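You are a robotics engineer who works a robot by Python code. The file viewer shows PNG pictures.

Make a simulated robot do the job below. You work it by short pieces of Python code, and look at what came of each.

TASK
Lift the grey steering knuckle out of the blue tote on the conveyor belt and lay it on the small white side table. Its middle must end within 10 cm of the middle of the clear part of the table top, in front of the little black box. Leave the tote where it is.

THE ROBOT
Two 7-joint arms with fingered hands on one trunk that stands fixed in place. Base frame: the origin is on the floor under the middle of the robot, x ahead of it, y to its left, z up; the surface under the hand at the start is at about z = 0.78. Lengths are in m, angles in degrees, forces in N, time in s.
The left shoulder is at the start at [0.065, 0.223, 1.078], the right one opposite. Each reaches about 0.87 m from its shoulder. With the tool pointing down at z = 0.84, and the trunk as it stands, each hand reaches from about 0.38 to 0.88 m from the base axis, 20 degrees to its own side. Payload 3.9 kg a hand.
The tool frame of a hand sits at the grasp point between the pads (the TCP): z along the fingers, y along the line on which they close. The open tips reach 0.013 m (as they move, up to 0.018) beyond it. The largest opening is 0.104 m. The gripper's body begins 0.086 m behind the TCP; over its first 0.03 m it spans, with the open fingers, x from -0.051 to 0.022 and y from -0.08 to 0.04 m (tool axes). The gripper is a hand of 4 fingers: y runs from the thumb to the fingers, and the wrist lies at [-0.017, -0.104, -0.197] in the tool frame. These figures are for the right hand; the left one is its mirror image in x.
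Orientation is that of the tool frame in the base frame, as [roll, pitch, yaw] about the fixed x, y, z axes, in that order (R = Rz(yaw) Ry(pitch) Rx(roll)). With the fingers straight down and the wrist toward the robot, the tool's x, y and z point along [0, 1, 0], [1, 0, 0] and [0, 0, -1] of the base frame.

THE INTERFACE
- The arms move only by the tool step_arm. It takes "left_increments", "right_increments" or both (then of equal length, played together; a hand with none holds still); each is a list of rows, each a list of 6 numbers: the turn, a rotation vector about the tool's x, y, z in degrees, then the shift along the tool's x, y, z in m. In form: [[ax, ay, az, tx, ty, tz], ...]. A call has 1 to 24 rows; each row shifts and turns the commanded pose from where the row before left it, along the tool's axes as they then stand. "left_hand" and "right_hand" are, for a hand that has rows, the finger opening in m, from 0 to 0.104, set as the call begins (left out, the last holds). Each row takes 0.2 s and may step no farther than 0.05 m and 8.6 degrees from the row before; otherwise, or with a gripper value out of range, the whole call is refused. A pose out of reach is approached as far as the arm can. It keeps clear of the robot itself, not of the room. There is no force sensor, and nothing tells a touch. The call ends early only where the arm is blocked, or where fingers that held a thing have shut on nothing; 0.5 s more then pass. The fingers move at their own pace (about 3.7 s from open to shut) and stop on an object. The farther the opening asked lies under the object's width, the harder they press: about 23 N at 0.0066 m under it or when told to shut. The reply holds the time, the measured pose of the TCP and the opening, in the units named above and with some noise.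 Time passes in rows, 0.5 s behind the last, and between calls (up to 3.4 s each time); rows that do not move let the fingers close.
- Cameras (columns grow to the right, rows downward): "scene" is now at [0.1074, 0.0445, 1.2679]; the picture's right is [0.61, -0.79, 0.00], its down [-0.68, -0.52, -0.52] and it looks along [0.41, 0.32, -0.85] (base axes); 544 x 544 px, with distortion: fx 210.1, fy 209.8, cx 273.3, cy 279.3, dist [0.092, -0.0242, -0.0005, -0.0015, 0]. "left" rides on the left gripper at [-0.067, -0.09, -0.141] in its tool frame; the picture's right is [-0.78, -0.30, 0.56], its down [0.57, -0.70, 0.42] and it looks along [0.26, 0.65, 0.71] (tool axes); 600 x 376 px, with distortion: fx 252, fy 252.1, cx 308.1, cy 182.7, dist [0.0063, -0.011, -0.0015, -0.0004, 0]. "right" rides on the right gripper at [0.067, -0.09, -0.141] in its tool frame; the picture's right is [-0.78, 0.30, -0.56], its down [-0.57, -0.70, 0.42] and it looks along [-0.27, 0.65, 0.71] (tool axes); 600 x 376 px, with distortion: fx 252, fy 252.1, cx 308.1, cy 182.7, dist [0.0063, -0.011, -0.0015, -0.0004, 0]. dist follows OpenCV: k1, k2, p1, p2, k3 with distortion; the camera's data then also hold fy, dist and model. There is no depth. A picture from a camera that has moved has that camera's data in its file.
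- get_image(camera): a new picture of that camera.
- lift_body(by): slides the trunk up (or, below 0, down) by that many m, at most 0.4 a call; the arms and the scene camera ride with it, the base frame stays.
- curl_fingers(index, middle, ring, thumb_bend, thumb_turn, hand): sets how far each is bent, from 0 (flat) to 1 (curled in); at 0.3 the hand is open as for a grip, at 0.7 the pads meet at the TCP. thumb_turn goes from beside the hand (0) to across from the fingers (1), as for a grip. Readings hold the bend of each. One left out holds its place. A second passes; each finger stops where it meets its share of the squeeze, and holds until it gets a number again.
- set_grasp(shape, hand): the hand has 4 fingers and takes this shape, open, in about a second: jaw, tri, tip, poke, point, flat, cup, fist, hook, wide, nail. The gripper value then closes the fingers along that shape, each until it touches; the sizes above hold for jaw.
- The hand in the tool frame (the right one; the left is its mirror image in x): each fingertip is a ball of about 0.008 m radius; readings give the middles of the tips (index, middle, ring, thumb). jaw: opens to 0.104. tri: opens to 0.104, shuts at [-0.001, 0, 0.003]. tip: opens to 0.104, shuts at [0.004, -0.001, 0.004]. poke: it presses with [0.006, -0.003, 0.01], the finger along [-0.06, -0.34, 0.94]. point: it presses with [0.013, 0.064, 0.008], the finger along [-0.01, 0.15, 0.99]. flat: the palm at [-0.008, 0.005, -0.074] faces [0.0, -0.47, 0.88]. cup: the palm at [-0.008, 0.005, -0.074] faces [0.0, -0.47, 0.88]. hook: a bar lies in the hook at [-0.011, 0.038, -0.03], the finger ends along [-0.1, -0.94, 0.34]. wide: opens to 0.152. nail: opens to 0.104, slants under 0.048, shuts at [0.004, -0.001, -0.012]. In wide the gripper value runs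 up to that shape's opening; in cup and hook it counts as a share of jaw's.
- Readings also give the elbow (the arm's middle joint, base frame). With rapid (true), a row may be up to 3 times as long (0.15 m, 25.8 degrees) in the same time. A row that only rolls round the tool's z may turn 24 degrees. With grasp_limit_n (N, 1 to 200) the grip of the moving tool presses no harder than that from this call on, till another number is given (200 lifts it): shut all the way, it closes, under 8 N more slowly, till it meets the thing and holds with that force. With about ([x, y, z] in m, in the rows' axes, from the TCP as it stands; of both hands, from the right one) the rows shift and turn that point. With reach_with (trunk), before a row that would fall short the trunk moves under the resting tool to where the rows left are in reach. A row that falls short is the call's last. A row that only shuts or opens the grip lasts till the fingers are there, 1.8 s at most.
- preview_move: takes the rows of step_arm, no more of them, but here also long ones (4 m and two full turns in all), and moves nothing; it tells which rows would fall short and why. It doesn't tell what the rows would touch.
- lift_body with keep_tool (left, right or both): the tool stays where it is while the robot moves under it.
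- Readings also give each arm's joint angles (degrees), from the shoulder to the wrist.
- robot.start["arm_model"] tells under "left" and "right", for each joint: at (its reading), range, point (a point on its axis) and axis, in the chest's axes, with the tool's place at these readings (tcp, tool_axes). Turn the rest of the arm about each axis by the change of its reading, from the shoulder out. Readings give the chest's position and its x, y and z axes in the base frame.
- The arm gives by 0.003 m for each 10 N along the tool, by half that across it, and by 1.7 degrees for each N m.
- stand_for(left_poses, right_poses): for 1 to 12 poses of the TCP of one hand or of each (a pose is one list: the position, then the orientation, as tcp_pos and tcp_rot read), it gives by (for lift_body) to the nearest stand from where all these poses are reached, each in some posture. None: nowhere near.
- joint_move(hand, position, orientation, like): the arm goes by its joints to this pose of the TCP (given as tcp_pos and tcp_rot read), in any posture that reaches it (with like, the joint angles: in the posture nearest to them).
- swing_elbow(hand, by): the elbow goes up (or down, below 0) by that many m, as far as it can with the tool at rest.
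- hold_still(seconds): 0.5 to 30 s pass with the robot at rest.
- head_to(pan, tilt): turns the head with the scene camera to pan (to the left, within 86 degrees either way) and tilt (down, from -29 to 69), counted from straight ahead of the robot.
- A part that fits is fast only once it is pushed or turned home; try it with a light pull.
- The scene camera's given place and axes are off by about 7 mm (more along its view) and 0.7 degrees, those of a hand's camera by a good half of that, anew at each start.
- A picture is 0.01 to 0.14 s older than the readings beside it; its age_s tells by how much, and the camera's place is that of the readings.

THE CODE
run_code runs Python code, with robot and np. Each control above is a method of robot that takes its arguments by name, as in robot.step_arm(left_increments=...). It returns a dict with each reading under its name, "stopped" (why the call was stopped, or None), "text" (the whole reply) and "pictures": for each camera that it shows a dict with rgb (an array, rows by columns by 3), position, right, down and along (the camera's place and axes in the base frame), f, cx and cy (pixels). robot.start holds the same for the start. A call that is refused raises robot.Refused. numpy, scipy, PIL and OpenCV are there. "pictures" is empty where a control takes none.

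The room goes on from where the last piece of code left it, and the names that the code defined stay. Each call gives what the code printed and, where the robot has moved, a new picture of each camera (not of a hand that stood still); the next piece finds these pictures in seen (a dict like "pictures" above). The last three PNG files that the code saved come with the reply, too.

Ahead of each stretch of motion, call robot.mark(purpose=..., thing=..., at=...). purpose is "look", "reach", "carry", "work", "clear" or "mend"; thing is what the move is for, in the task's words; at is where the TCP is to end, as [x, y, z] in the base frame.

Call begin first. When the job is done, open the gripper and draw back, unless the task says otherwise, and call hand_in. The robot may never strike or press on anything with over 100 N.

Request:
begin()

```text
The code runs in /workdir/runs/start0.
clock: 0.0
left_tcp_pos: [0.4118, 0.4447, 1.0371]
left_tcp_rot: [180.0, 0.0, 89.9]
left_finger_gap: 0.1036
left_shape: jaw
left_bend: [0.3, 0.3, 0.3, 0.3, 0.98]
left_fingertips: [[-0.012, 0.0587, 0.0035], [0.0111, 0.0599, 0.0043], [0.0353, 0.0597, 0.0006], [-0.0009, -0.0603, 0.0012]]
left_joint angles: [-15.1, 70.5, 50.8, 130.4, 82.3, -94.8, 21.6]
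left_elbow: [0.0426, 0.5037, 1.0022]
right_tcp_pos: [0.4735, 0.0861, 1.0486]
right_tcp_rot: [-180.0, 0.0, 90.1]
right_finger_gap: 0.1035
right_shape: jaw
right_bend: [0.3, 0.3, 0.3, 0.3, 0.98]
right_fingertips: [[0.0117, 0.0594, 0.0022], [-0.0105, 0.0597, 0.0048], [-0.0348, 0.0592, 0.0003], [0.0001, -0.0602, 0.0009]]
right_joint angles: [103.9, 38.5, -63.4, 97.1, -106.2, 96.0, -101.4]
right_elbow: [0.3577, -0.2691, 1.2048]
trunk travel left (down, up): [-0.53, 0.41]
chest position: [0.0005, -0.0003, 1.0779]
chest axes: [[1.0, -0.0004, -0.0001], [0.0004, 1.0, -0.0002], [0.0001, 0.0002, 1.0]]
head pan, tilt: [37.8, 58.7]
at 0 s; pictures: scene, right, left
```

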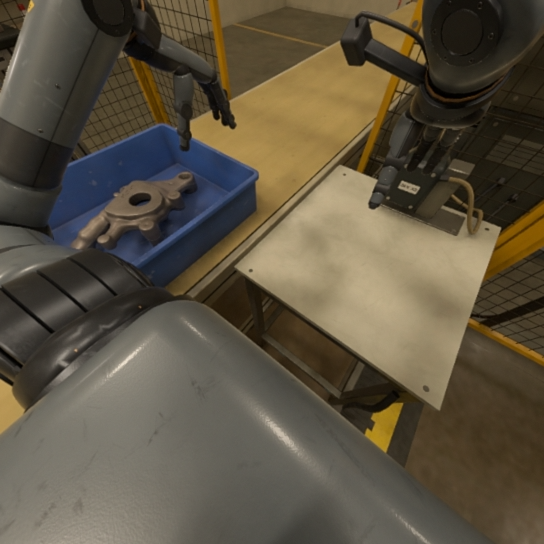

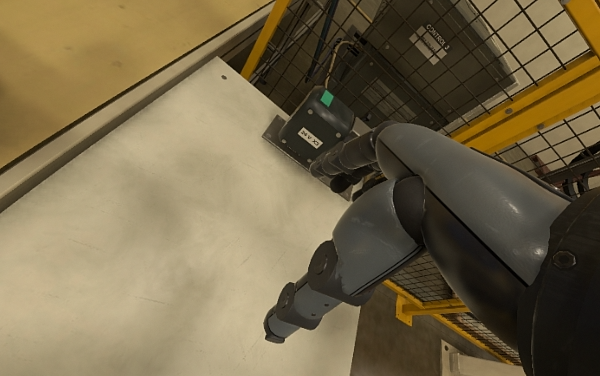

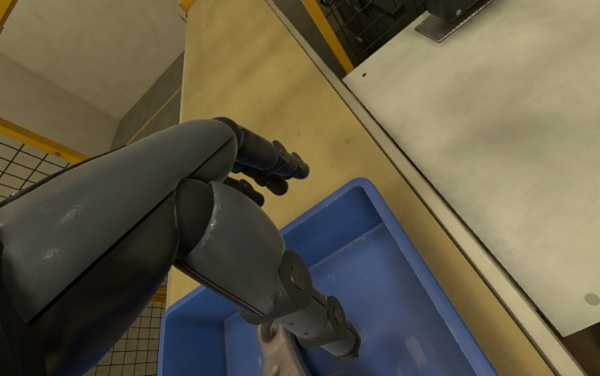

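```python
import cv2, json
from PIL import Image
S=robot.start
print(S.keys())
for k,p in S['pictures'].items():
    print(k,{a:(b if a!='rgb' else b.shape) for a,b in p.items()})
print(json.dumps(S['arm_model'],default=str))
def crop(p,box,sc,name):
    im=Image.fromarray(p['rgb']).crop(box)
    im=im.resize((im.width*sc,im.height*sc),Image.LANCZOS); im.save(name)
crop(S['pictures']['scene'],(30,100,280,300),5,'a.png')
crop(S['pictures']['scene'],(220,130,520,430),4,'b.png')
```

```text
dict_keys(['stopped', 'text', 'clock', 'left_tcp_pos', 'left_tcp_rot', 'left_finger_gap', 'left_shape', 'left_bend', 'left_fingertips', 'left_joint angles', 'left_elbow', 'right_tcp_pos', 'right_tcp_rot', 'right_finger_gap', 'right_shape', 'right_bend', 'right_fingertips', 'right_joint angles', 'right_elbow', 'trunk travel left (down, up)', 'chest position', 'chest axes', 'head pan, tilt', 'pictures', 'arm_model'])
scene {'position': array([0.1074, 0.0445, 1.2679]), 'right': array([ 0.612 , -0.7908,  0.    ]), 'down': array([-0.676 , -0.5232, -0.519 ]), 'along': array([ 0.4105,  0.3176, -0.8548]), 'f': 210.1, 'cx': 273.3, 'cy': 279.3, 'fy': 209.8, 'dist': array([ 0.092 , -0.0242, -0.0005, -0.0015,  0.    ]), 'model': 'radial', 'age_s': 0.028, 'rgb': (544, 544, 3)}
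right {'position': array([0.3843, 0.156 , 1.1881]), 'right': array([ 0.2961, -0.7759,  0.5571]), 'down': array([-0.701 , -0.5726, -0.425 ]), 'along': array([ 0.6488, -0.2646, -0.7135]), 'f': 252.0, 'cx': 308.1, 'cy': 182.7, 'fy': 252.1, 'dist': array([ 0.0063, -0.011 , -0.0015, -0.0004,  0.    ]), 'model': 'radial', 'age_s': 0.017, 'rgb': (376, 600, 3)}
left {'position': array([0.3211, 0.3766, 1.1782]), 'right': array([-0.2987, -0.775 , -0.5569]), 'down': array([-0.6999,  0.5746, -0.4242]), 'along': array([ 0.6487,  0.263 , -0.714 ]), 'f': 252.0, 'cx': 308.1, 'cy': 182.7, 'fy': 252.1, 'dist': array([ 0.0063, -0.011 , -0.0015, -0.0004,  0.    ]), 'model': 'radial', 'age_s': 0.026, 'rgb': (376, 600, 3)}
{"left": {"at": [-15.12, 70.5, 50.82, 130.39, 82.29, -94.81, 21.63], "range": [[-66.0, 170.0], [-23.0, 147.0], [-147.0, 147.0], [2.0, 144.0], [-164.0, 164.0], [-115.0, 115.0], [-172.0, 172.0]], "point": [[0.0698, 0.1534, 0.0001], [0.0645, 0.2227, 0.0008], [0.051, 0.3039, -0.0264], [0.0424, 0.5028, -0.0735], [0.1289, 0.49, -0.0019], [0.3068, 0.4619, 0.1565], [0.3399, 0.4619, 0.1126]], "axis": [[0.0, -0.9553, -0.2957], [0.9654, 0.0771, -0.2491], [0.1558, -0.9366, 0.3139], [0.6163, -0.1562, -0.7719], [-0.6889, 0.368, -0.6245], [-0.2955, -0.9293, -0.2217], [-0.6018, 0.0008, 0.7987]], "slides": [false, false, false, false, false, false, false], "tcp": [0.4112, 0.445, -0.04], "tool_axes": [[0.0012, 1.0, -0.0001], [1.0, -0.0012, 0.0], [0.0, -0.0001, -1.0]]}, "right": {"at": [103.85, 38.48, -63.45, 97.11, -106.22, 95.96, -101.39], "range": [[-66.0, 170.0], [-23.0, 147.0], [-147.0, 147.0], [2.0, 144.0], [-164.0, 164.0], [-115.0, 115.0], [-172.0, 172.0]], "point": [[0.0698, -0.1537, 0.0001], [0.0898, -0.2157, 0.0244], [0.1683, -0.2401, 0.0522], [0.3576, -0.2687, 0.1243], [0.3954, -0.1672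, 0.1566], [0.3692, 0.0709, 0.1669], [0.4023, 0.0709, 0.123]], "axis": [[0.0, -0.9554, 0.2954], [0.2396, -0.2868, -0.9276], [0.9046, -0.281, 0.3205], [-0.3719, -0.1529, 0.9156], [0.0947, 0.975, 0.2012], [-0.7828, 0.1978, -0.59], [0.6019, -0.0001, -0.7986]], "slides": [false, false, false, false, false, false, false], "tcp": [0.4736, 0.0877, -0.0296], "tool_axes": [[0.0003, 1.0, 0.0001], [1.0, -0.0003, 0.0001], [0.0001, 0.0001, -1.0]]}}
at 0 s; pictures: a.png, b.png
```

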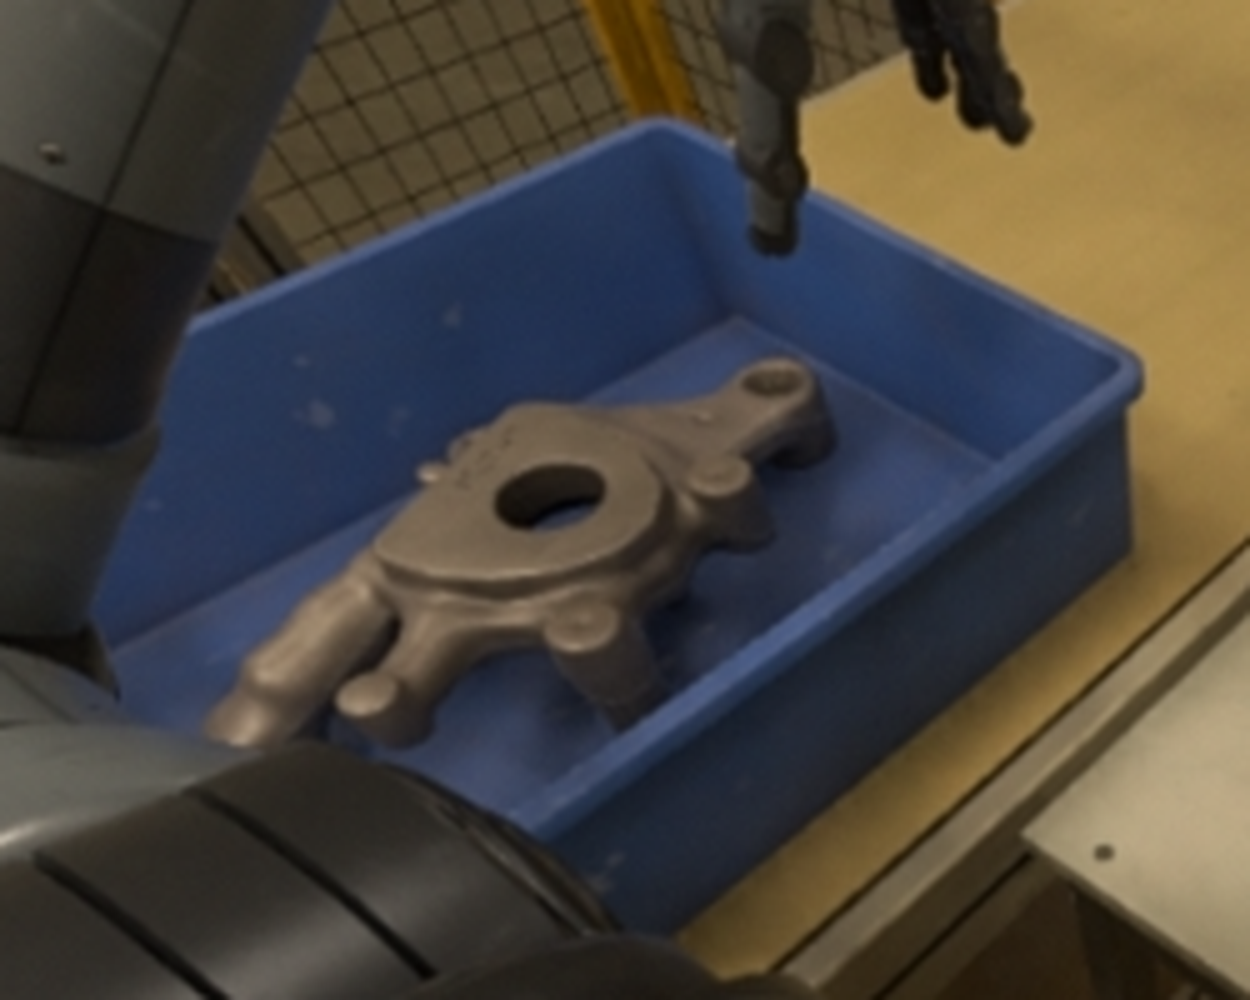

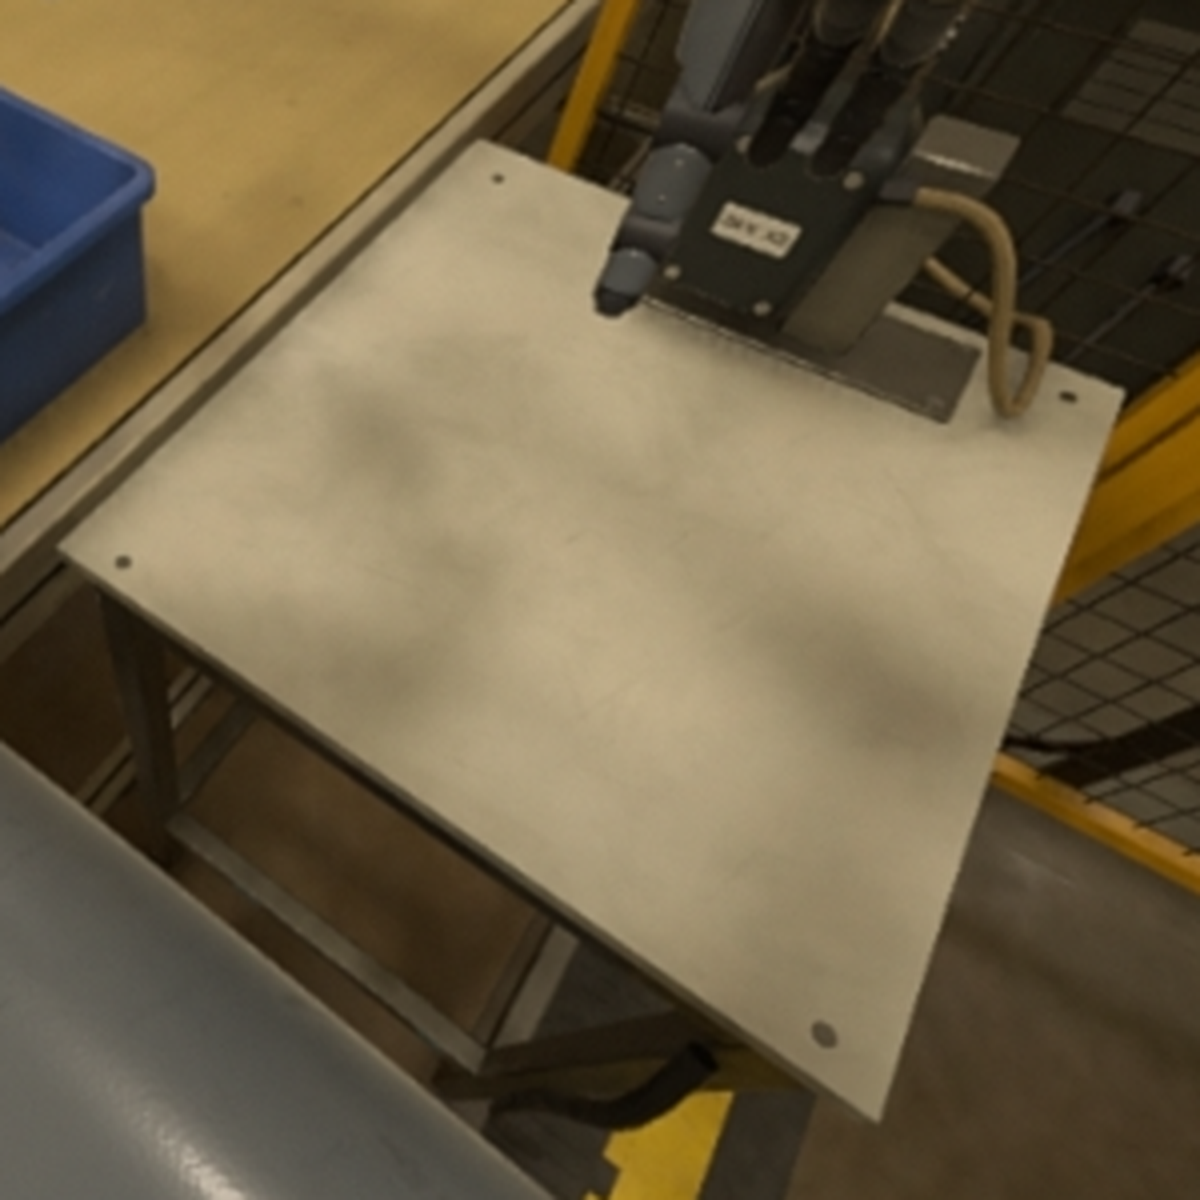

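```python
from scipy.spatial.transform import Rotation as Rot
def getp(cam,n=1):
    ps=[robot.get_image(camera=cam)['pictures'][cam] for i in range(n)]
    p=dict(ps[-1]); p['rgb']=np.mean([q['rgb'].astype(float) for q in ps],0).round().astype(np.uint8)
    for k in ['position','right','down','along']: p[k]=np.mean([q[k] for q in ps],0)
    return p
def KD(p): return np.array([[p['f'],0,p['cx']],[0,p['fy'],p['cy']],[0,0,1]]),np.array(p['dist'])
def Rc(p): return np.array([p['right'],p['down'],p['along']]).T
def ray(p,uv):
    K,D=KD(p)
    n=cv2.undistortPointsIter(np.array([[uv]],float),K,D,None,None,(3,100,1e-9))[0,0]
    d=Rc(p)@np.array([n[0],n[1],1]); return np.array(p['position']),d/np.linalg.norm(d)
def atz(p,uv,z):
    o,d=ray(p,uv); return o+d*(z-o[2])/d[2]
def proj(p,X):
    X=np.atleast_2d(np.array(X,float)); K,D=KD(p)
    Xc=(X-p['position'])@Rc(p)
    return cv2.projectPoints(Xc,np.zeros(3),np.zeros(3),K,D)[0][:,0]
def tri(obs):
    A=np.zeros((3,3));b=np.zeros(3);rs=[]
    for p,uv in obs:
        o,d=ray(p,uv);M=np.eye(3)-np.outer(d,d);A+=M;b+=M@o;rs.append((o,M))
    X=np.linalg.solve(A,b)
    return X.round(4),[round(float(np.linalg.norm(M@(X-o))),4) for o,M in rs]
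P0={c:getp(c,4) for c in ['scene','left','right']}
def crop(p,box,sc,name,grid=10,gamma=1.0):
    a=(255*(p['rgb']/255.)**gamma).astype(np.uint8)
    im=Image.fromarray(a).crop(box)
    im=np.array(im.resize((im.width*sc,im.height*sc),Image.BICUBIC))
    if grid:
        for x in range((box[0]//grid+1)*grid,box[2],grid):
            X=int((x-box[0]+.5)*sc); cv2.line(im,(X,0),(X,8),(255,255,255),1); cv2.putText(im,str(x),(X-12,20),0,0.38,(255,255,255),1)
            for y in range((box[1]//grid+1)*grid,box[3],grid):
                Y=int((y-box[1]+.5)*sc); cv2.circle(im,(X,Y),1,(255,255,255),-1)
        for y in range((box[1]//grid+1)*grid,box[3],grid):
            Y=int((y-box[1]+.5)*sc); cv2.putText(im,str(y),(0,Y+4),0,0.38,(255,255,255),1)
    Image.fromarray(im).save(name)
crop(P0['left'],(150,160,500,376),4,'a.png',20,0.7)
crop(P0['left'],(300,0,600,376),3,'b.png',20,0.8)
crop(P0['right'],(150,0,450,376),3,'c.png',20,0.8)
print(robot.get_image(camera='scene')['text'])
```

```text
taken
at 0 s; pictures: a.png, b.png, c.png
```

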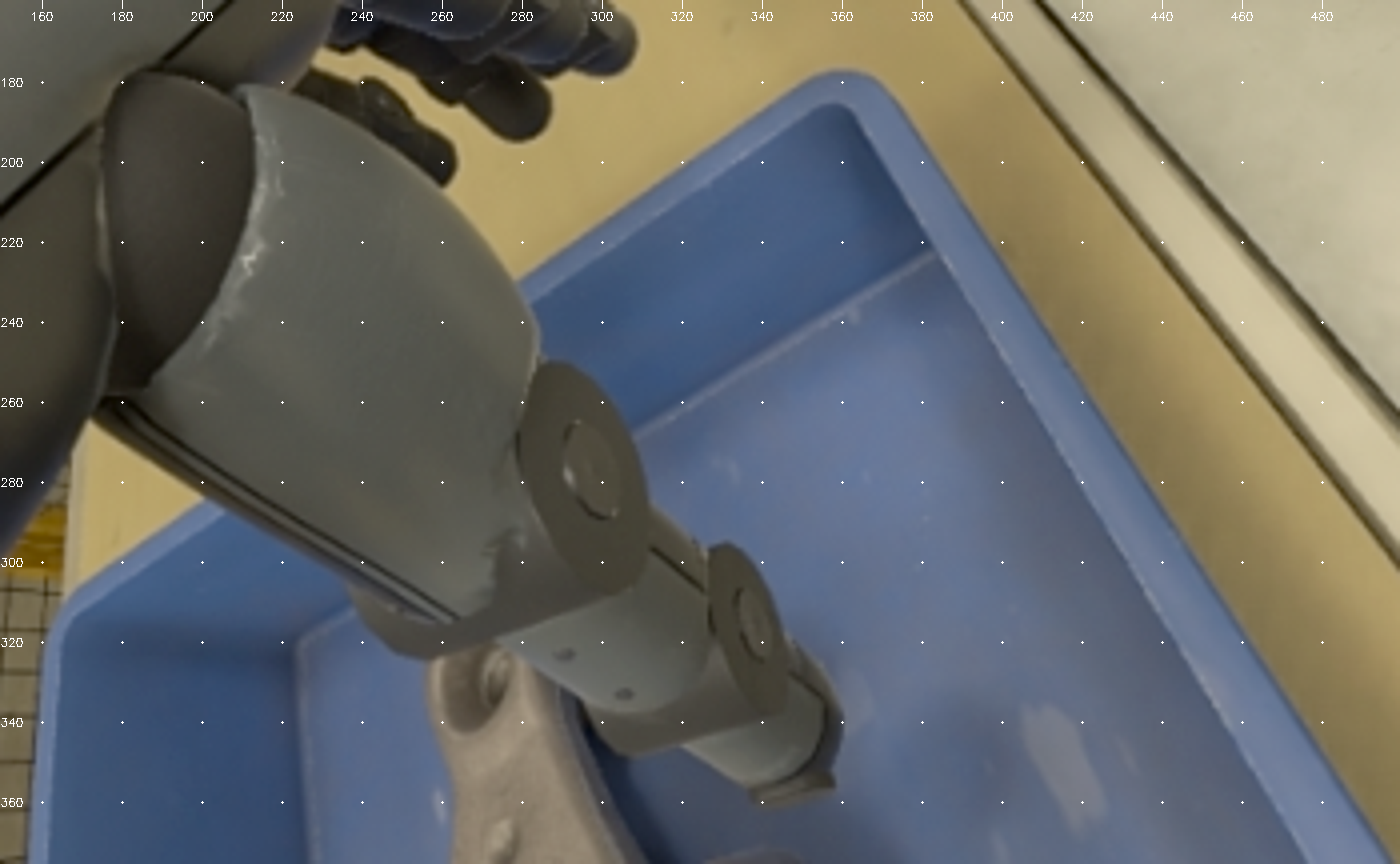

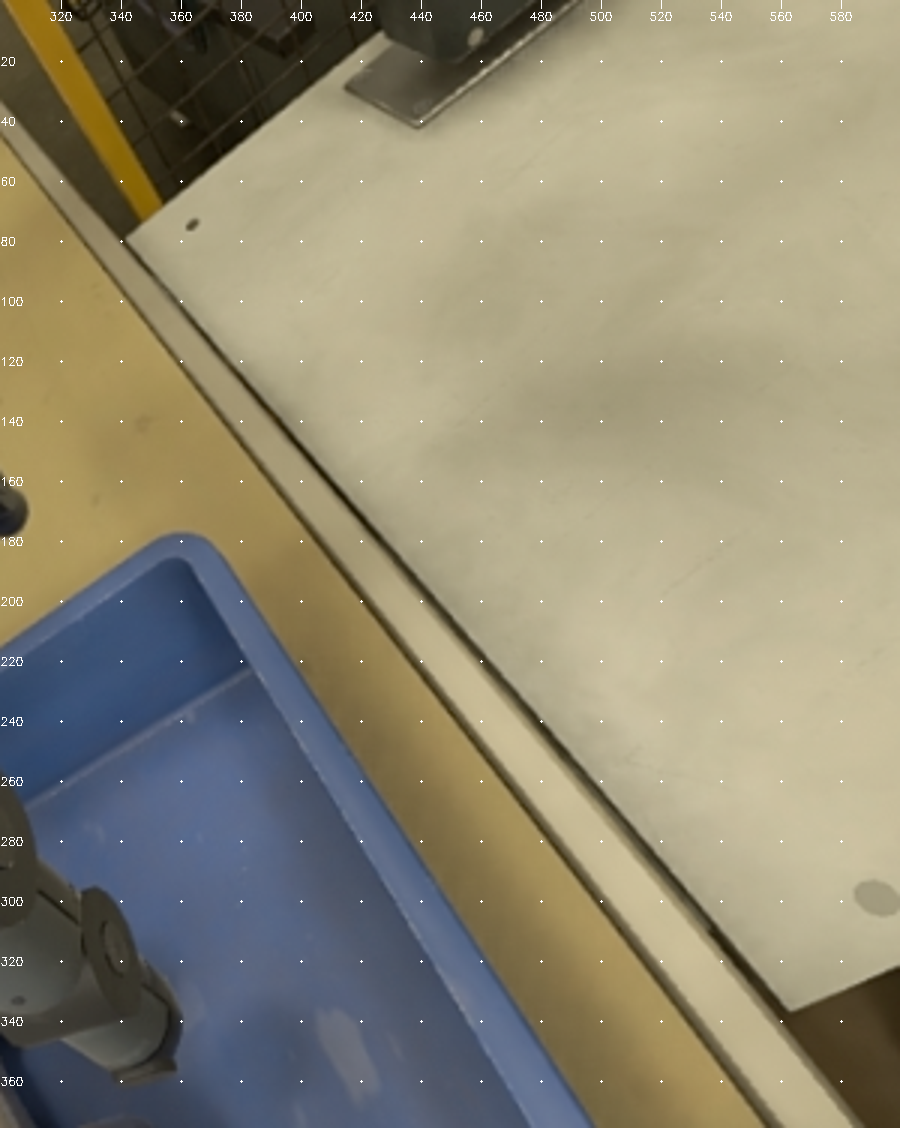

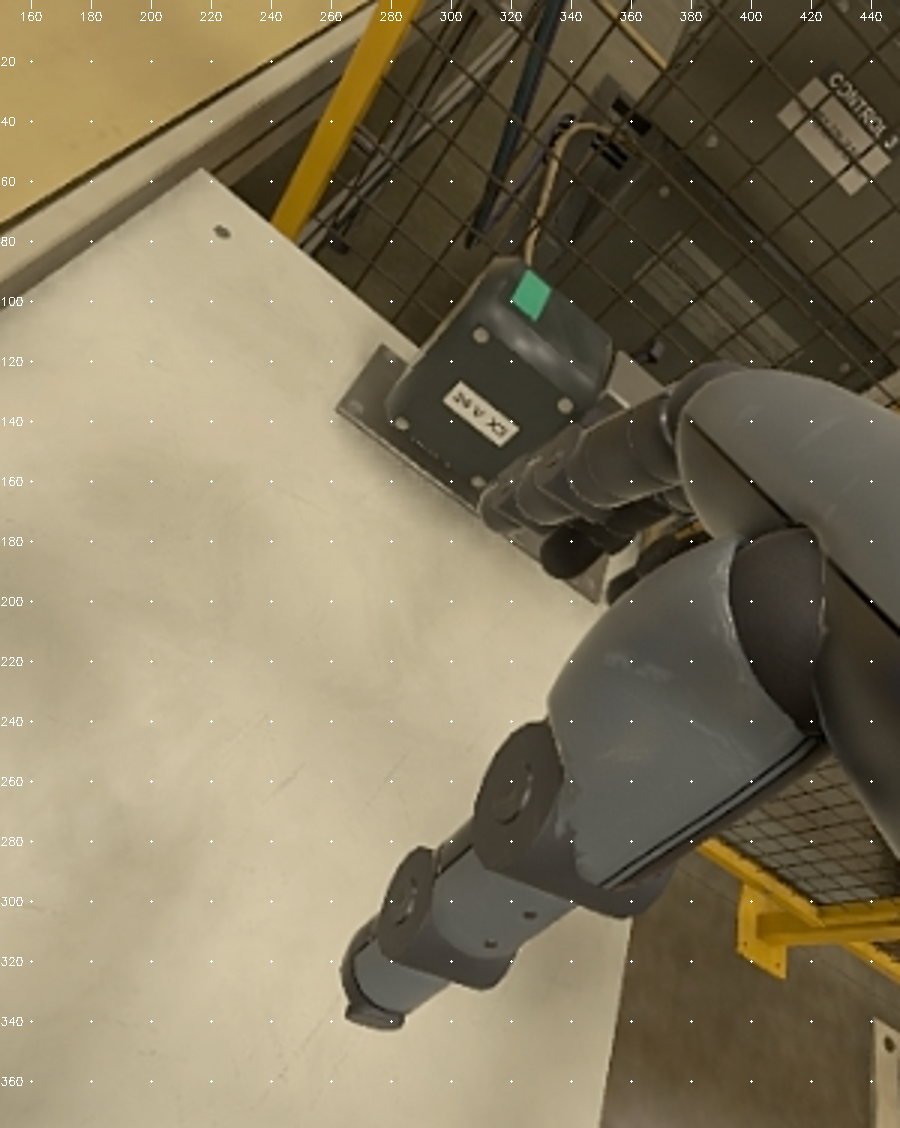

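```python
s,l,r=P0['scene'],P0['left'],P0['right']
def sb(x,y): return (220+x/4-.5,130+y/4-.5)
def sa(x,y): return (30+x/5-.5,100+y/5-.5)
print('far-left screw',tri([(s,sb(498,178)),(l,(363.7,74.3)),(r,(223.5,77))]))
print('far-left corner',tri([(s,sb(478,139)),(l,(341.5,79)),(r,(217,55.5))]))
print('near-left screw',tri([(s,sb(123,562)),(l,(592,299))]))
print('near-left corner',tri([(s,sb(58,548)),(l,(563,336.5))]))
print('plate fl',tri([(l,(439,42)),(r,(261.5,136))]))
print('plate fr',tri([(s,sb(946,422)),(r,(349,201))]))
print('tote corner near',tri([(s,sa(1130,365)),(l,(361,181))]))
print('tote corner far',tri([(s,sa(660,122)),(l,(166,312))]))
print('tote floor corner far',tri([(s,sa(738,318)),(l,(224,321))]))
print('eye',tri([(s,sa(775,381)),(l,(268,331))]))
print('dot',tri([(s,sa(703,417)),(l,(275,369))]))
crop(s,(60,155,210,265),9,'a.png',10,0.7)
```

```text
far-left screw (array([0.8382, 0.2858, 0.7981]), [0.0034, 0.0028, 0.0034])
far-left corner (array([0.8817, 0.329 , 0.7973]), [0.0039, 0.0025, 0.0043])
near-left screw (array([0.3169, 0.2879, 0.7964]), [0.0024, 0.0024])
near-left corner (array([0.2997, 0.3315, 0.7942]), [0.0023, 0.0023])
plate fl (array([0.7652, 0.1473, 0.796 ]), [0.0027, 0.0027])
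plate fr (array([ 0.7705, -0.1022,  0.796 ]), [0.001, 0.001])
tote corner near (array([0.4966, 0.4048, 0.9336]), [0.0009, 0.0009])
tote corner far (array([0.4993, 0.7725, 0.935 ]), [0.0035, 0.0035])
tote floor corner far (array([0.4883, 0.7616, 0.8282]), [0.0, 0.0])
eye (array([0.4227, 0.6299, 0.8701]), [0.0024, 0.0024])
dot (array([0.3752, 0.632 , 0.8702]), [0.0005, 0.0005])
at 0 s; pictures: a.png
```

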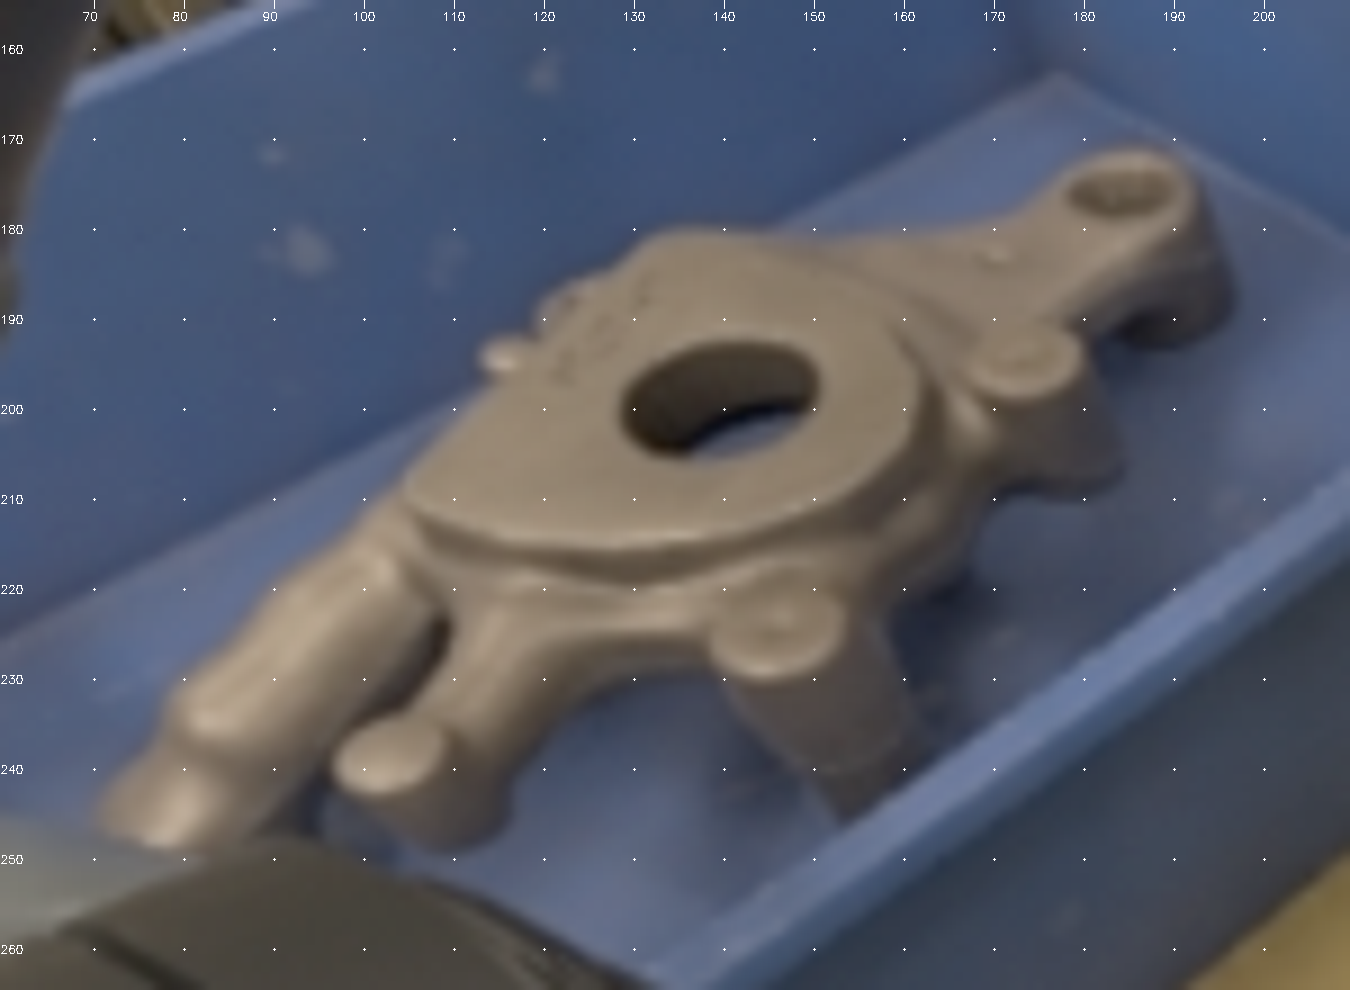

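```python
def ortho(p,z,xr,yr,res,name,gamma=0.8,g=0.05):
    xs=np.arange(xr[1],xr[0],-res); ys=np.arange(yr[1],yr[0],-res)
    Y,X=np.meshgrid(ys,xs)
    Pn=np.stack([X,Y,np.full_like(X,z)],-1).reshape(-1,3)
    Xc=(Pn-p['position'])@Rc(p)
    x=Xc[:,0]/Xc[:,2];y=Xc[:,1]/Xc[:,2];r2=x*x+y*y;k1,k2,p1,p2,k3=p['dist']
    f=1+k1*r2+k2*r2*r2
    u=(x*f+2*p1*x*y+p2*(r2+2*x*x))*p['f']+p['cx']; v=(y*f+p1*(r2+2*y*y)+2*p2*x*y)*p['fy']+p['cy']
    bad=(Xc[:,2]<=0)|(r2>3.5); u[bad]=-10
    im=cv2.remap((255*(p['rgb']/255.)**gamma).astype(np.uint8),u.reshape(X.shape).astype(np.float32),v.reshape(X.shape).astype(np.float32),cv2.INTER_CUBIC)
    for gx in np.arange(np.ceil(xr[0]/g)*g,xr[1],g):
        j=int((xr[1]-gx)/res); cv2.putText(im,'%.2f'%gx,(0,j+4),0,0.4,(255,255,255),1)
        for gy in np.arange(np.ceil(yr[0]/g)*g,yr[1],g):
            i=int((yr[1]-gy)/res); cv2.drawMarker(im,(i,j),(255,255,255),0,7,1)
    for gy in np.arange(np.ceil(yr[0]/g)*g,yr[1],g):
        i=int((yr[1]-gy)/res); cv2.putText(im,'%.2f'%gy,(i-15,12),0,0.4,(255,255,255),1)
    Image.fromarray(im).save(name); return im
ortho(s,0.885,(0.0,0.55),(0.38,0.82),0.0005,'a.png')
ortho(s,0.796,(0.2,1.0),(-0.35,0.45),0.001,'b.png',g=0.1)
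for q in [(58,548),(478,139),(1125,388),(880,1122),(946,422)]: print(atz(s,sb(*q),0.796))
```

```text
[0.30090511 0.32917934 0.796     ]
[0.88689871 0.33436722 0.796     ]
[ 0.87393226 -0.18851217  0.796     ]
[ 0.2987789  -0.19180363  0.796     ]
[ 0.76902807 -0.10145119  0.796     ]
at 0 s; pictures: a.png, b.png
```

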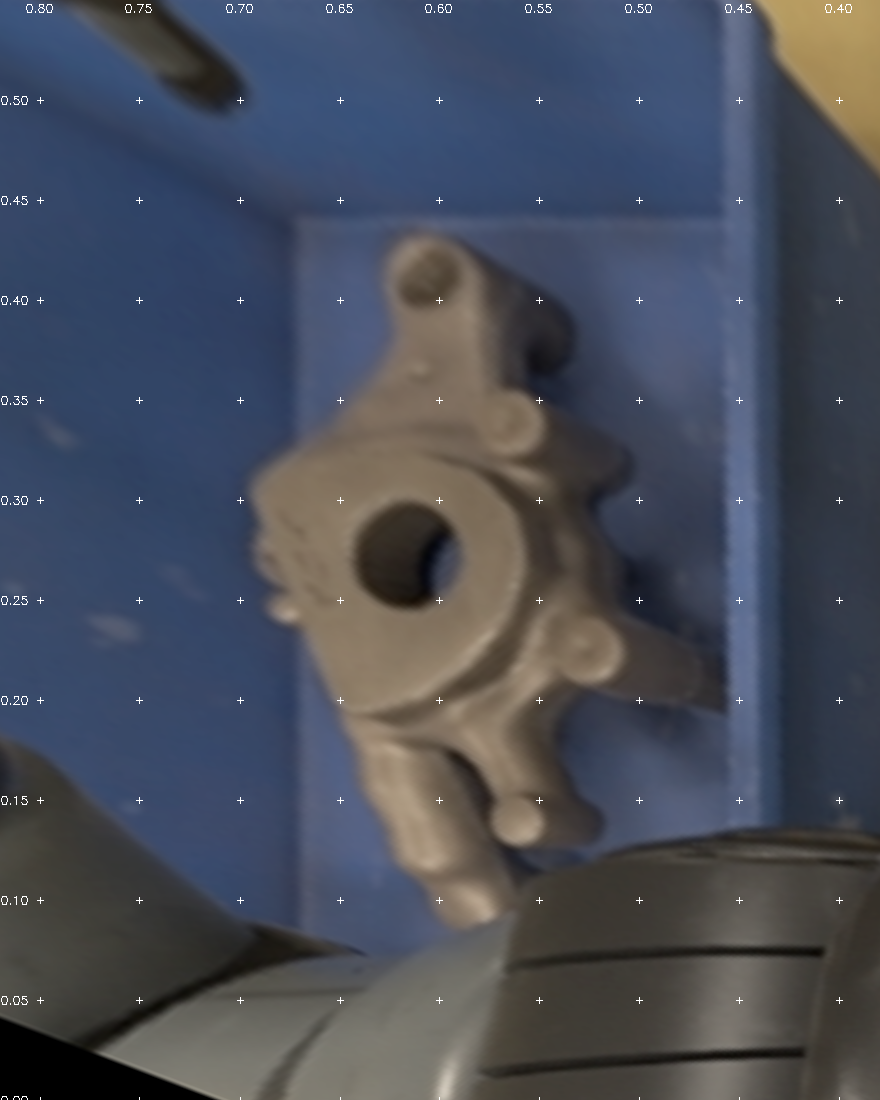

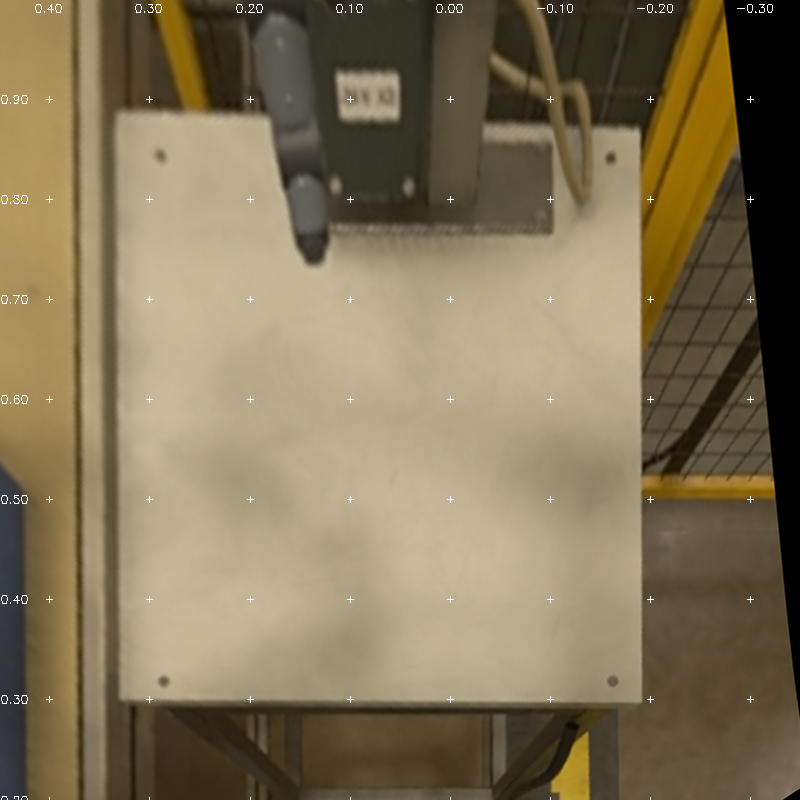

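```python
print('post foot',atz(r,(403,305),0),'plate',atz(r,(445,345),0),atz(r,(510,370),0), 'fence bottom', atz(s,(470,323),0.05),atz(s,(540,360),0.05))
def Rm(rpy): return Rot.from_euler('xyz',rpy,degrees=True)
def Rh(head): return Rm([180,0,90+head])
cmd={'left':[np.array(S['left_tcp_pos']),Rm(S['left_tcp_rot'])],'right':[np.array(S['right_tcp_pos']),Rm(S['right_tcp_rot'])]}
def ease(n,a=0.25):
    t=(np.arange(n)+.5)/n; v=np.minimum(1,np.minimum(t/a,(1-t)/a)); return np.cumsum(v)/v.sum()
def line(p0,R0,p1,R1,n):
    rv=(R0.inv()*R1).as_rotvec(); p1=np.array(p1,float)
    return [(p0+(p1-p0)*u,R0*Rot.from_rotvec(rv*u)) for u in ease(n)]
def rows(p0,R0,poses):
    out=[]
    for p,R in poses:
        out.append(list(np.degrees((R0.inv()*R).as_rotvec()))+list(R0.inv().apply(p-p0))); p0,R0=p,R
    return [[float(x) for x in q] for q in out]
PL=line(*cmd['left'],[0.29,0.56,1.03],Rh(90),16)
PR=line(*cmd['right'],[0.45,-0.28,1.06],Rh(0),16)
pv=robot.preview_move(left_increments=rows(*cmd['left'],PL),right_increments=rows(*cmd['right'],PR))
print(pv)
```

```text
post foot [ 1.08652228 -1.24214503  0.        ] plate [ 1.00322634 -1.68060071  0.        ] [ 1.12078322 -2.55050396  0.        ] fence bottom [ 1.15054846 -0.57551459  0.05      ] [ 1.14950811 -0.89270866  0.05      ]
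{'stopped': None, 'text': 'every row is in reach\nleft fingertips at the last pose, as now bent (base frame): [[0.301, 0.619, 1.027], [0.278, 0.62, 1.026], [0.254, 0.62, 1.03], [0.289, 0.5, 1.029]]\nright fingertips at the last pose, as now bent (base frame): [[0.508, -0.266, 1.057], [0.509, -0.289, 1.056], [0.508, -0.313, 1.06], [0.389, -0.278, 1.059]]', 'every row is in reach': '', 'left fingertips at the last pose, as now bent (base frame)': [[0.301, 0.619, 1.027], [0.278, 0.62, 1.026], [0.254, 0.62, 1.03], [0.289, 0.5, 1.029]], 'right fingertips at the last pose, as now bent (base frame)': [[0.508, -0.266, 1.057], [0.509, -0.289, 1.056], [0.508, -0.313, 1.06], [0.389, -0.278, 1.059]], 'pictures': {}}
at 0 s; pictures: scene
```

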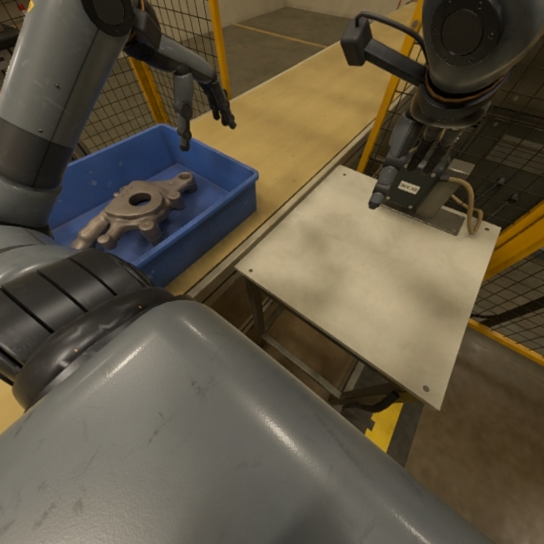

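```python
p0,R0=np.array(S['left_tcp_pos']),Rm(S['left_tcp_rot'])
camT=R0.inv().apply(l['position']-p0); camR=R0.inv().as_matrix()@Rc(l)
def camat(p,R):
    q=dict(l); M=R.as_matrix()@camR
    q.update(position=np.array(p)+R.apply(camT),right=M[:,0],down=M[:,1],along=M[:,2]); return q
outl=np.array([[.445,.63],[.42,.605],[.365,.59],[.34,.555],[.31,.57],[.26,.55],[.225,.515],[.2,.56],[.14,.555],[.13,.58],[.07,.60],[.09,.63],[.19,.655],[.245,.70],[.305,.70],[.36,.655],[.42,.655]])
outl=np.c_[outl,np.full(len(outl),.875)]
bore=np.array([[.272+.027*np.cos(a),.615+.027*np.sin(a),.885] for a in np.linspace(0,6.28,20)])
ims=[]
for p,h in [([.27,.50,1.04],90),([.29,.52,1.03],75),([.27,.53,1.02],100),([.26,.55,1.02],105)]:
    im=l['rgb'].copy(); q=camat(p,Rh(h))
    for o in (outl,bore): cv2.polylines(im,[proj(q,o).astype(np.int32)],True,(255,0,0),1)
    ims.append(im)
Image.fromarray(np.vstack([np.hstack(ims[:2]),np.hstack(ims[2:])])).save('a.png')
```

```text
at 0 s; pictures: a.png
```

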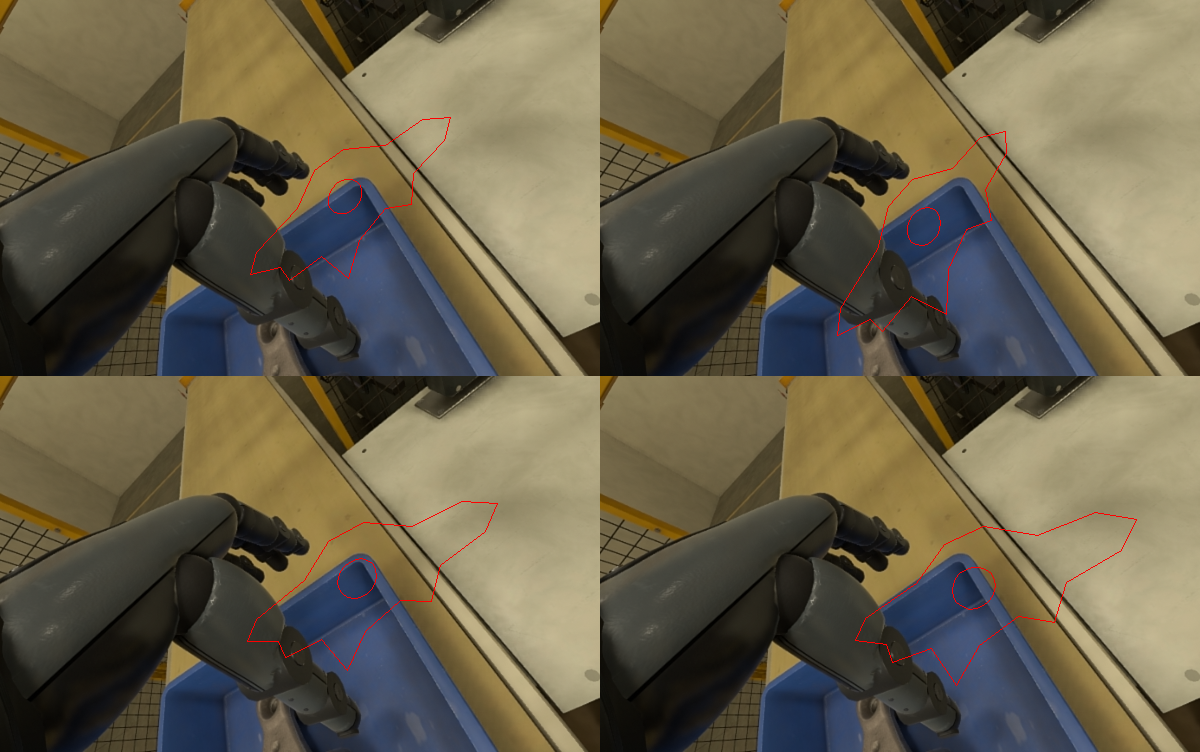

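```python
def show(o):
    print({k:o[k] for k in o if k not in('text','pictures','chest axes')})
robot.mark(purpose='reach',thing='grey steering knuckle',at=[0.27,0.56,1.03])
o=robot.lift_body(by=0.15,keep_tool='left'); show(o)
for h in cmd: cmd[h]=[np.array(o[h+'_tcp_pos']),Rm(o[h+'_tcp_rot'])]
s1=getp('scene',4)
PL=line(*cmd['left'],[0.27,0.56,1.03],Rh(90),15)
PR=line(*cmd['right'],[0.47,-0.28,cmd['right'][0][2]-0.05],Rh(0),15)
print(robot.preview_move(left_increments=rows(*cmd['left'],PL),right_increments=rows(*cmd['right'],PR))['text'])
crop(s1,(60,160,240,310),7,'a.png',10,0.7)
```

```text
{'stopped': None, 'clock': 2.9, 'left_tcp_pos': [0.4107, 0.4453, 1.0353], 'left_tcp_rot': [180.0, 0.0, 89.9], 'left_finger_gap': 0.1036, 'left_shape': 'jaw', 'left_bend': [0.3, 0.3, 0.3, 0.3, 0.98], 'left_fingertips': [[-0.012, 0.0587, 0.0035], [0.0111, 0.0599, 0.0043], [0.0353, 0.0597, 0.0006], [-0.0009, -0.0603, 0.0012]], 'left_joint angles': [-27.5, 56.1, 35.6, 136.0, 62.7, -78.1, 15.8], 'left_elbow': [-0.0193, 0.4679, 1.0966], 'right_tcp_pos': [0.4728, 0.0875, 1.1993], 'right_tcp_rot': [-180.0, 0.0, 90.1], 'right_finger_gap': 0.1035, 'right_shape': 'jaw', 'right_bend': [0.3, 0.3, 0.3, 0.3, 0.98], 'right_fingertips': [[0.0117, 0.0594, 0.0022], [-0.0105, 0.0597, 0.0048], [-0.0354, 0.0598, 0.0001], [0.0001, -0.0602, 0.0009]], 'right_joint angles': [103.8, 38.4, -63.4, 97.1, -106.2, 96.1, -101.4], 'right_elbow': [0.3575, -0.2677, 1.3511], 'trunk travel left (down, up)': [-0.68, 0.26], 'chest position': [0.0012, 0.0007, 1.2265], 'head pan, tilt': [37.8, 58.7]}
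every row is in reach
left fingertips at the last pose, as now bent (base frame): [[0.283, 0.619, 1.029], [0.26, 0.62, 1.028], [0.236, 0.62, 1.032], [0.271, 0.5, 1.031]]
right fingertips at the last pose, as now bent (base frame): [[0.529, -0.267, 1.145], [0.53, -0.29, 1.144], [0.53, -0.314, 1.148], [0.41, -0.279, 1.147]]
at 3 s; pictures: scene, right, a.png
```

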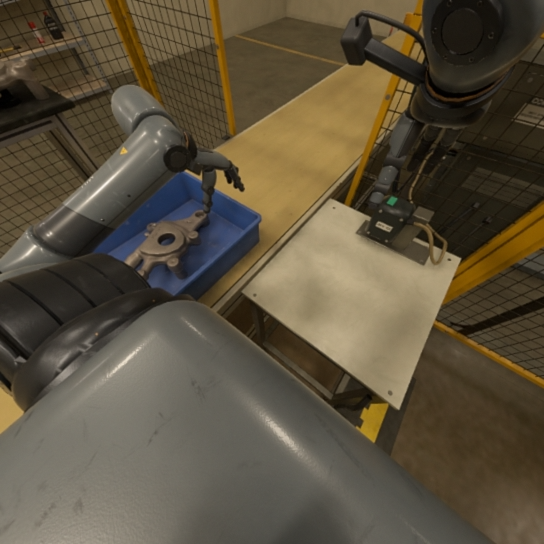

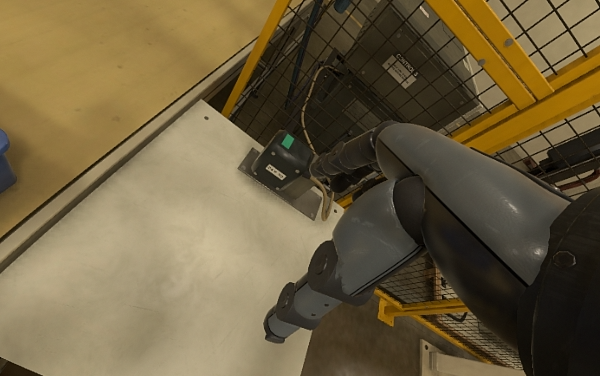

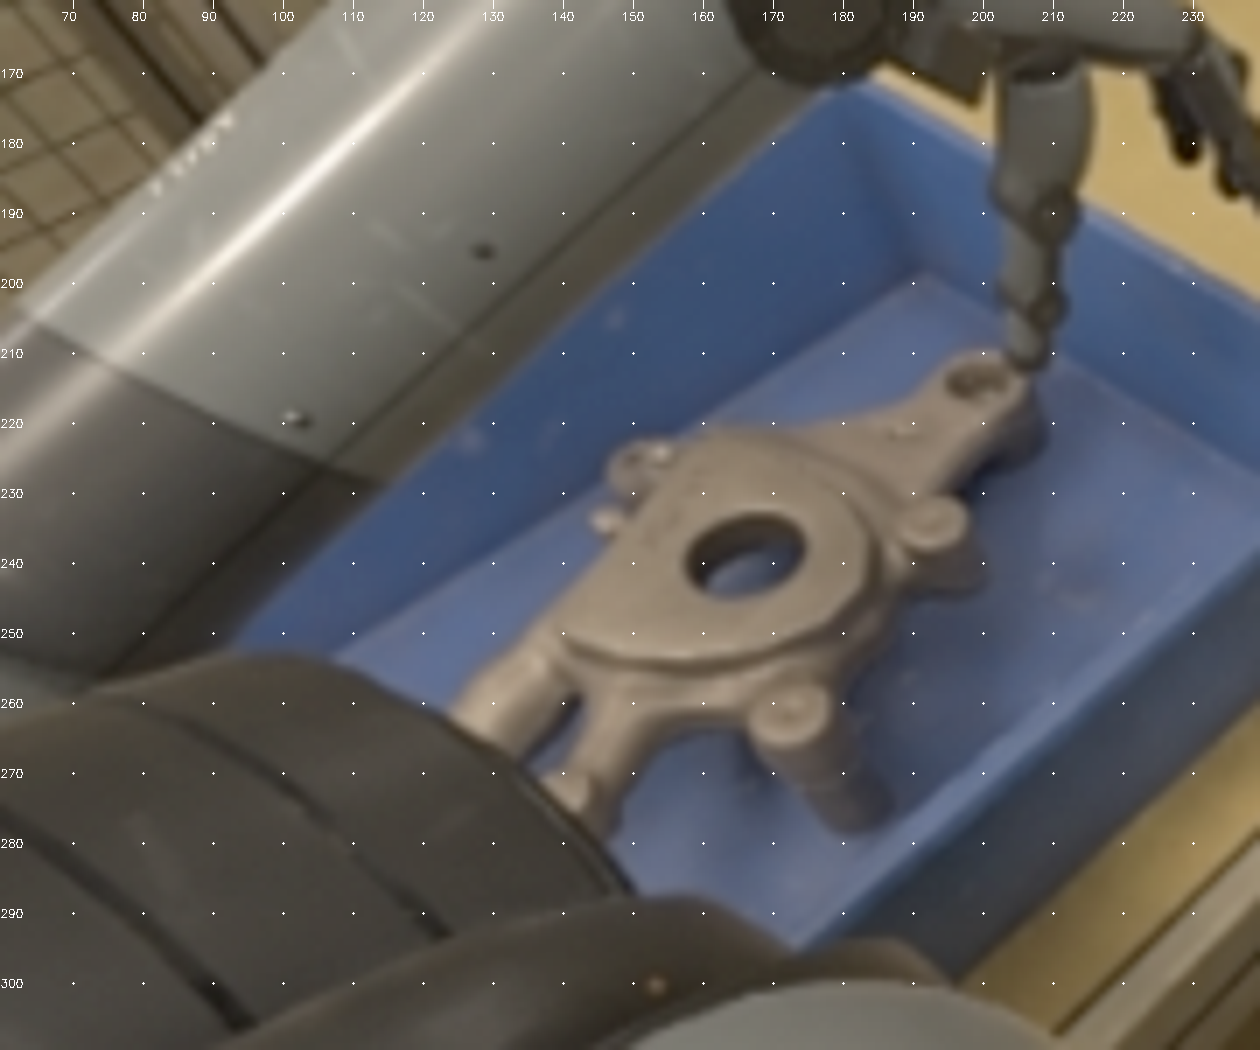

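```python
def c0(x,y): return (60+x/9-.5,155+y/9-.5)
def c1(x,y): return (60+x/7-.5,160+y/7-.5)
F={'bore':((720,399),(746,555)),'eye':((1120,191),(976,381)),'dot':((992,252),(903,429)),'boss1':((1025,358),(932,521)),'boss2':((777,630),(789,713)),'nub':((503,357),(607,518)),'plate corner':((403,487),(562,632)),'floor corner':((1060,75),(925,275)),'armboss':((390,755),(560,793))}
for k,(a,b) in F.items(): print(k,tri([(s,c0(*a)),(s1,c1(*b))]))
ortho(s1,0.89,(0.0,0.55),(0.38,0.82),0.0005,'a.png');
```

```text
bore (array([0.2691, 0.6061, 0.8921]), [0.0, 0.0])
eye (array([0.4349, 0.6522, 0.8544]), [0.0006, 0.0006])
dot (array([0.3818, 0.647 , 0.8618]), [0.0007, 0.0007])
boss1 (array([0.3367, 0.5605, 0.8891]), [0.0, 0.0])
boss2 (array([0.2241, 0.5235, 0.8879]), [0.0001, 0.0001])
nub (array([0.2477, 0.6889, 0.8782]), [0.0008, 0.0008])
plate corner (array([0.19  , 0.6113, 0.9088]), [0.0007, 0.0007])
floor corner (array([0.5032, 0.7889, 0.8122]), [0.0007, 0.0007])
armboss (array([0.1412, 0.574 , 0.8757]), [0.0008, 0.0008])
at 3 s; pictures: a.png
```

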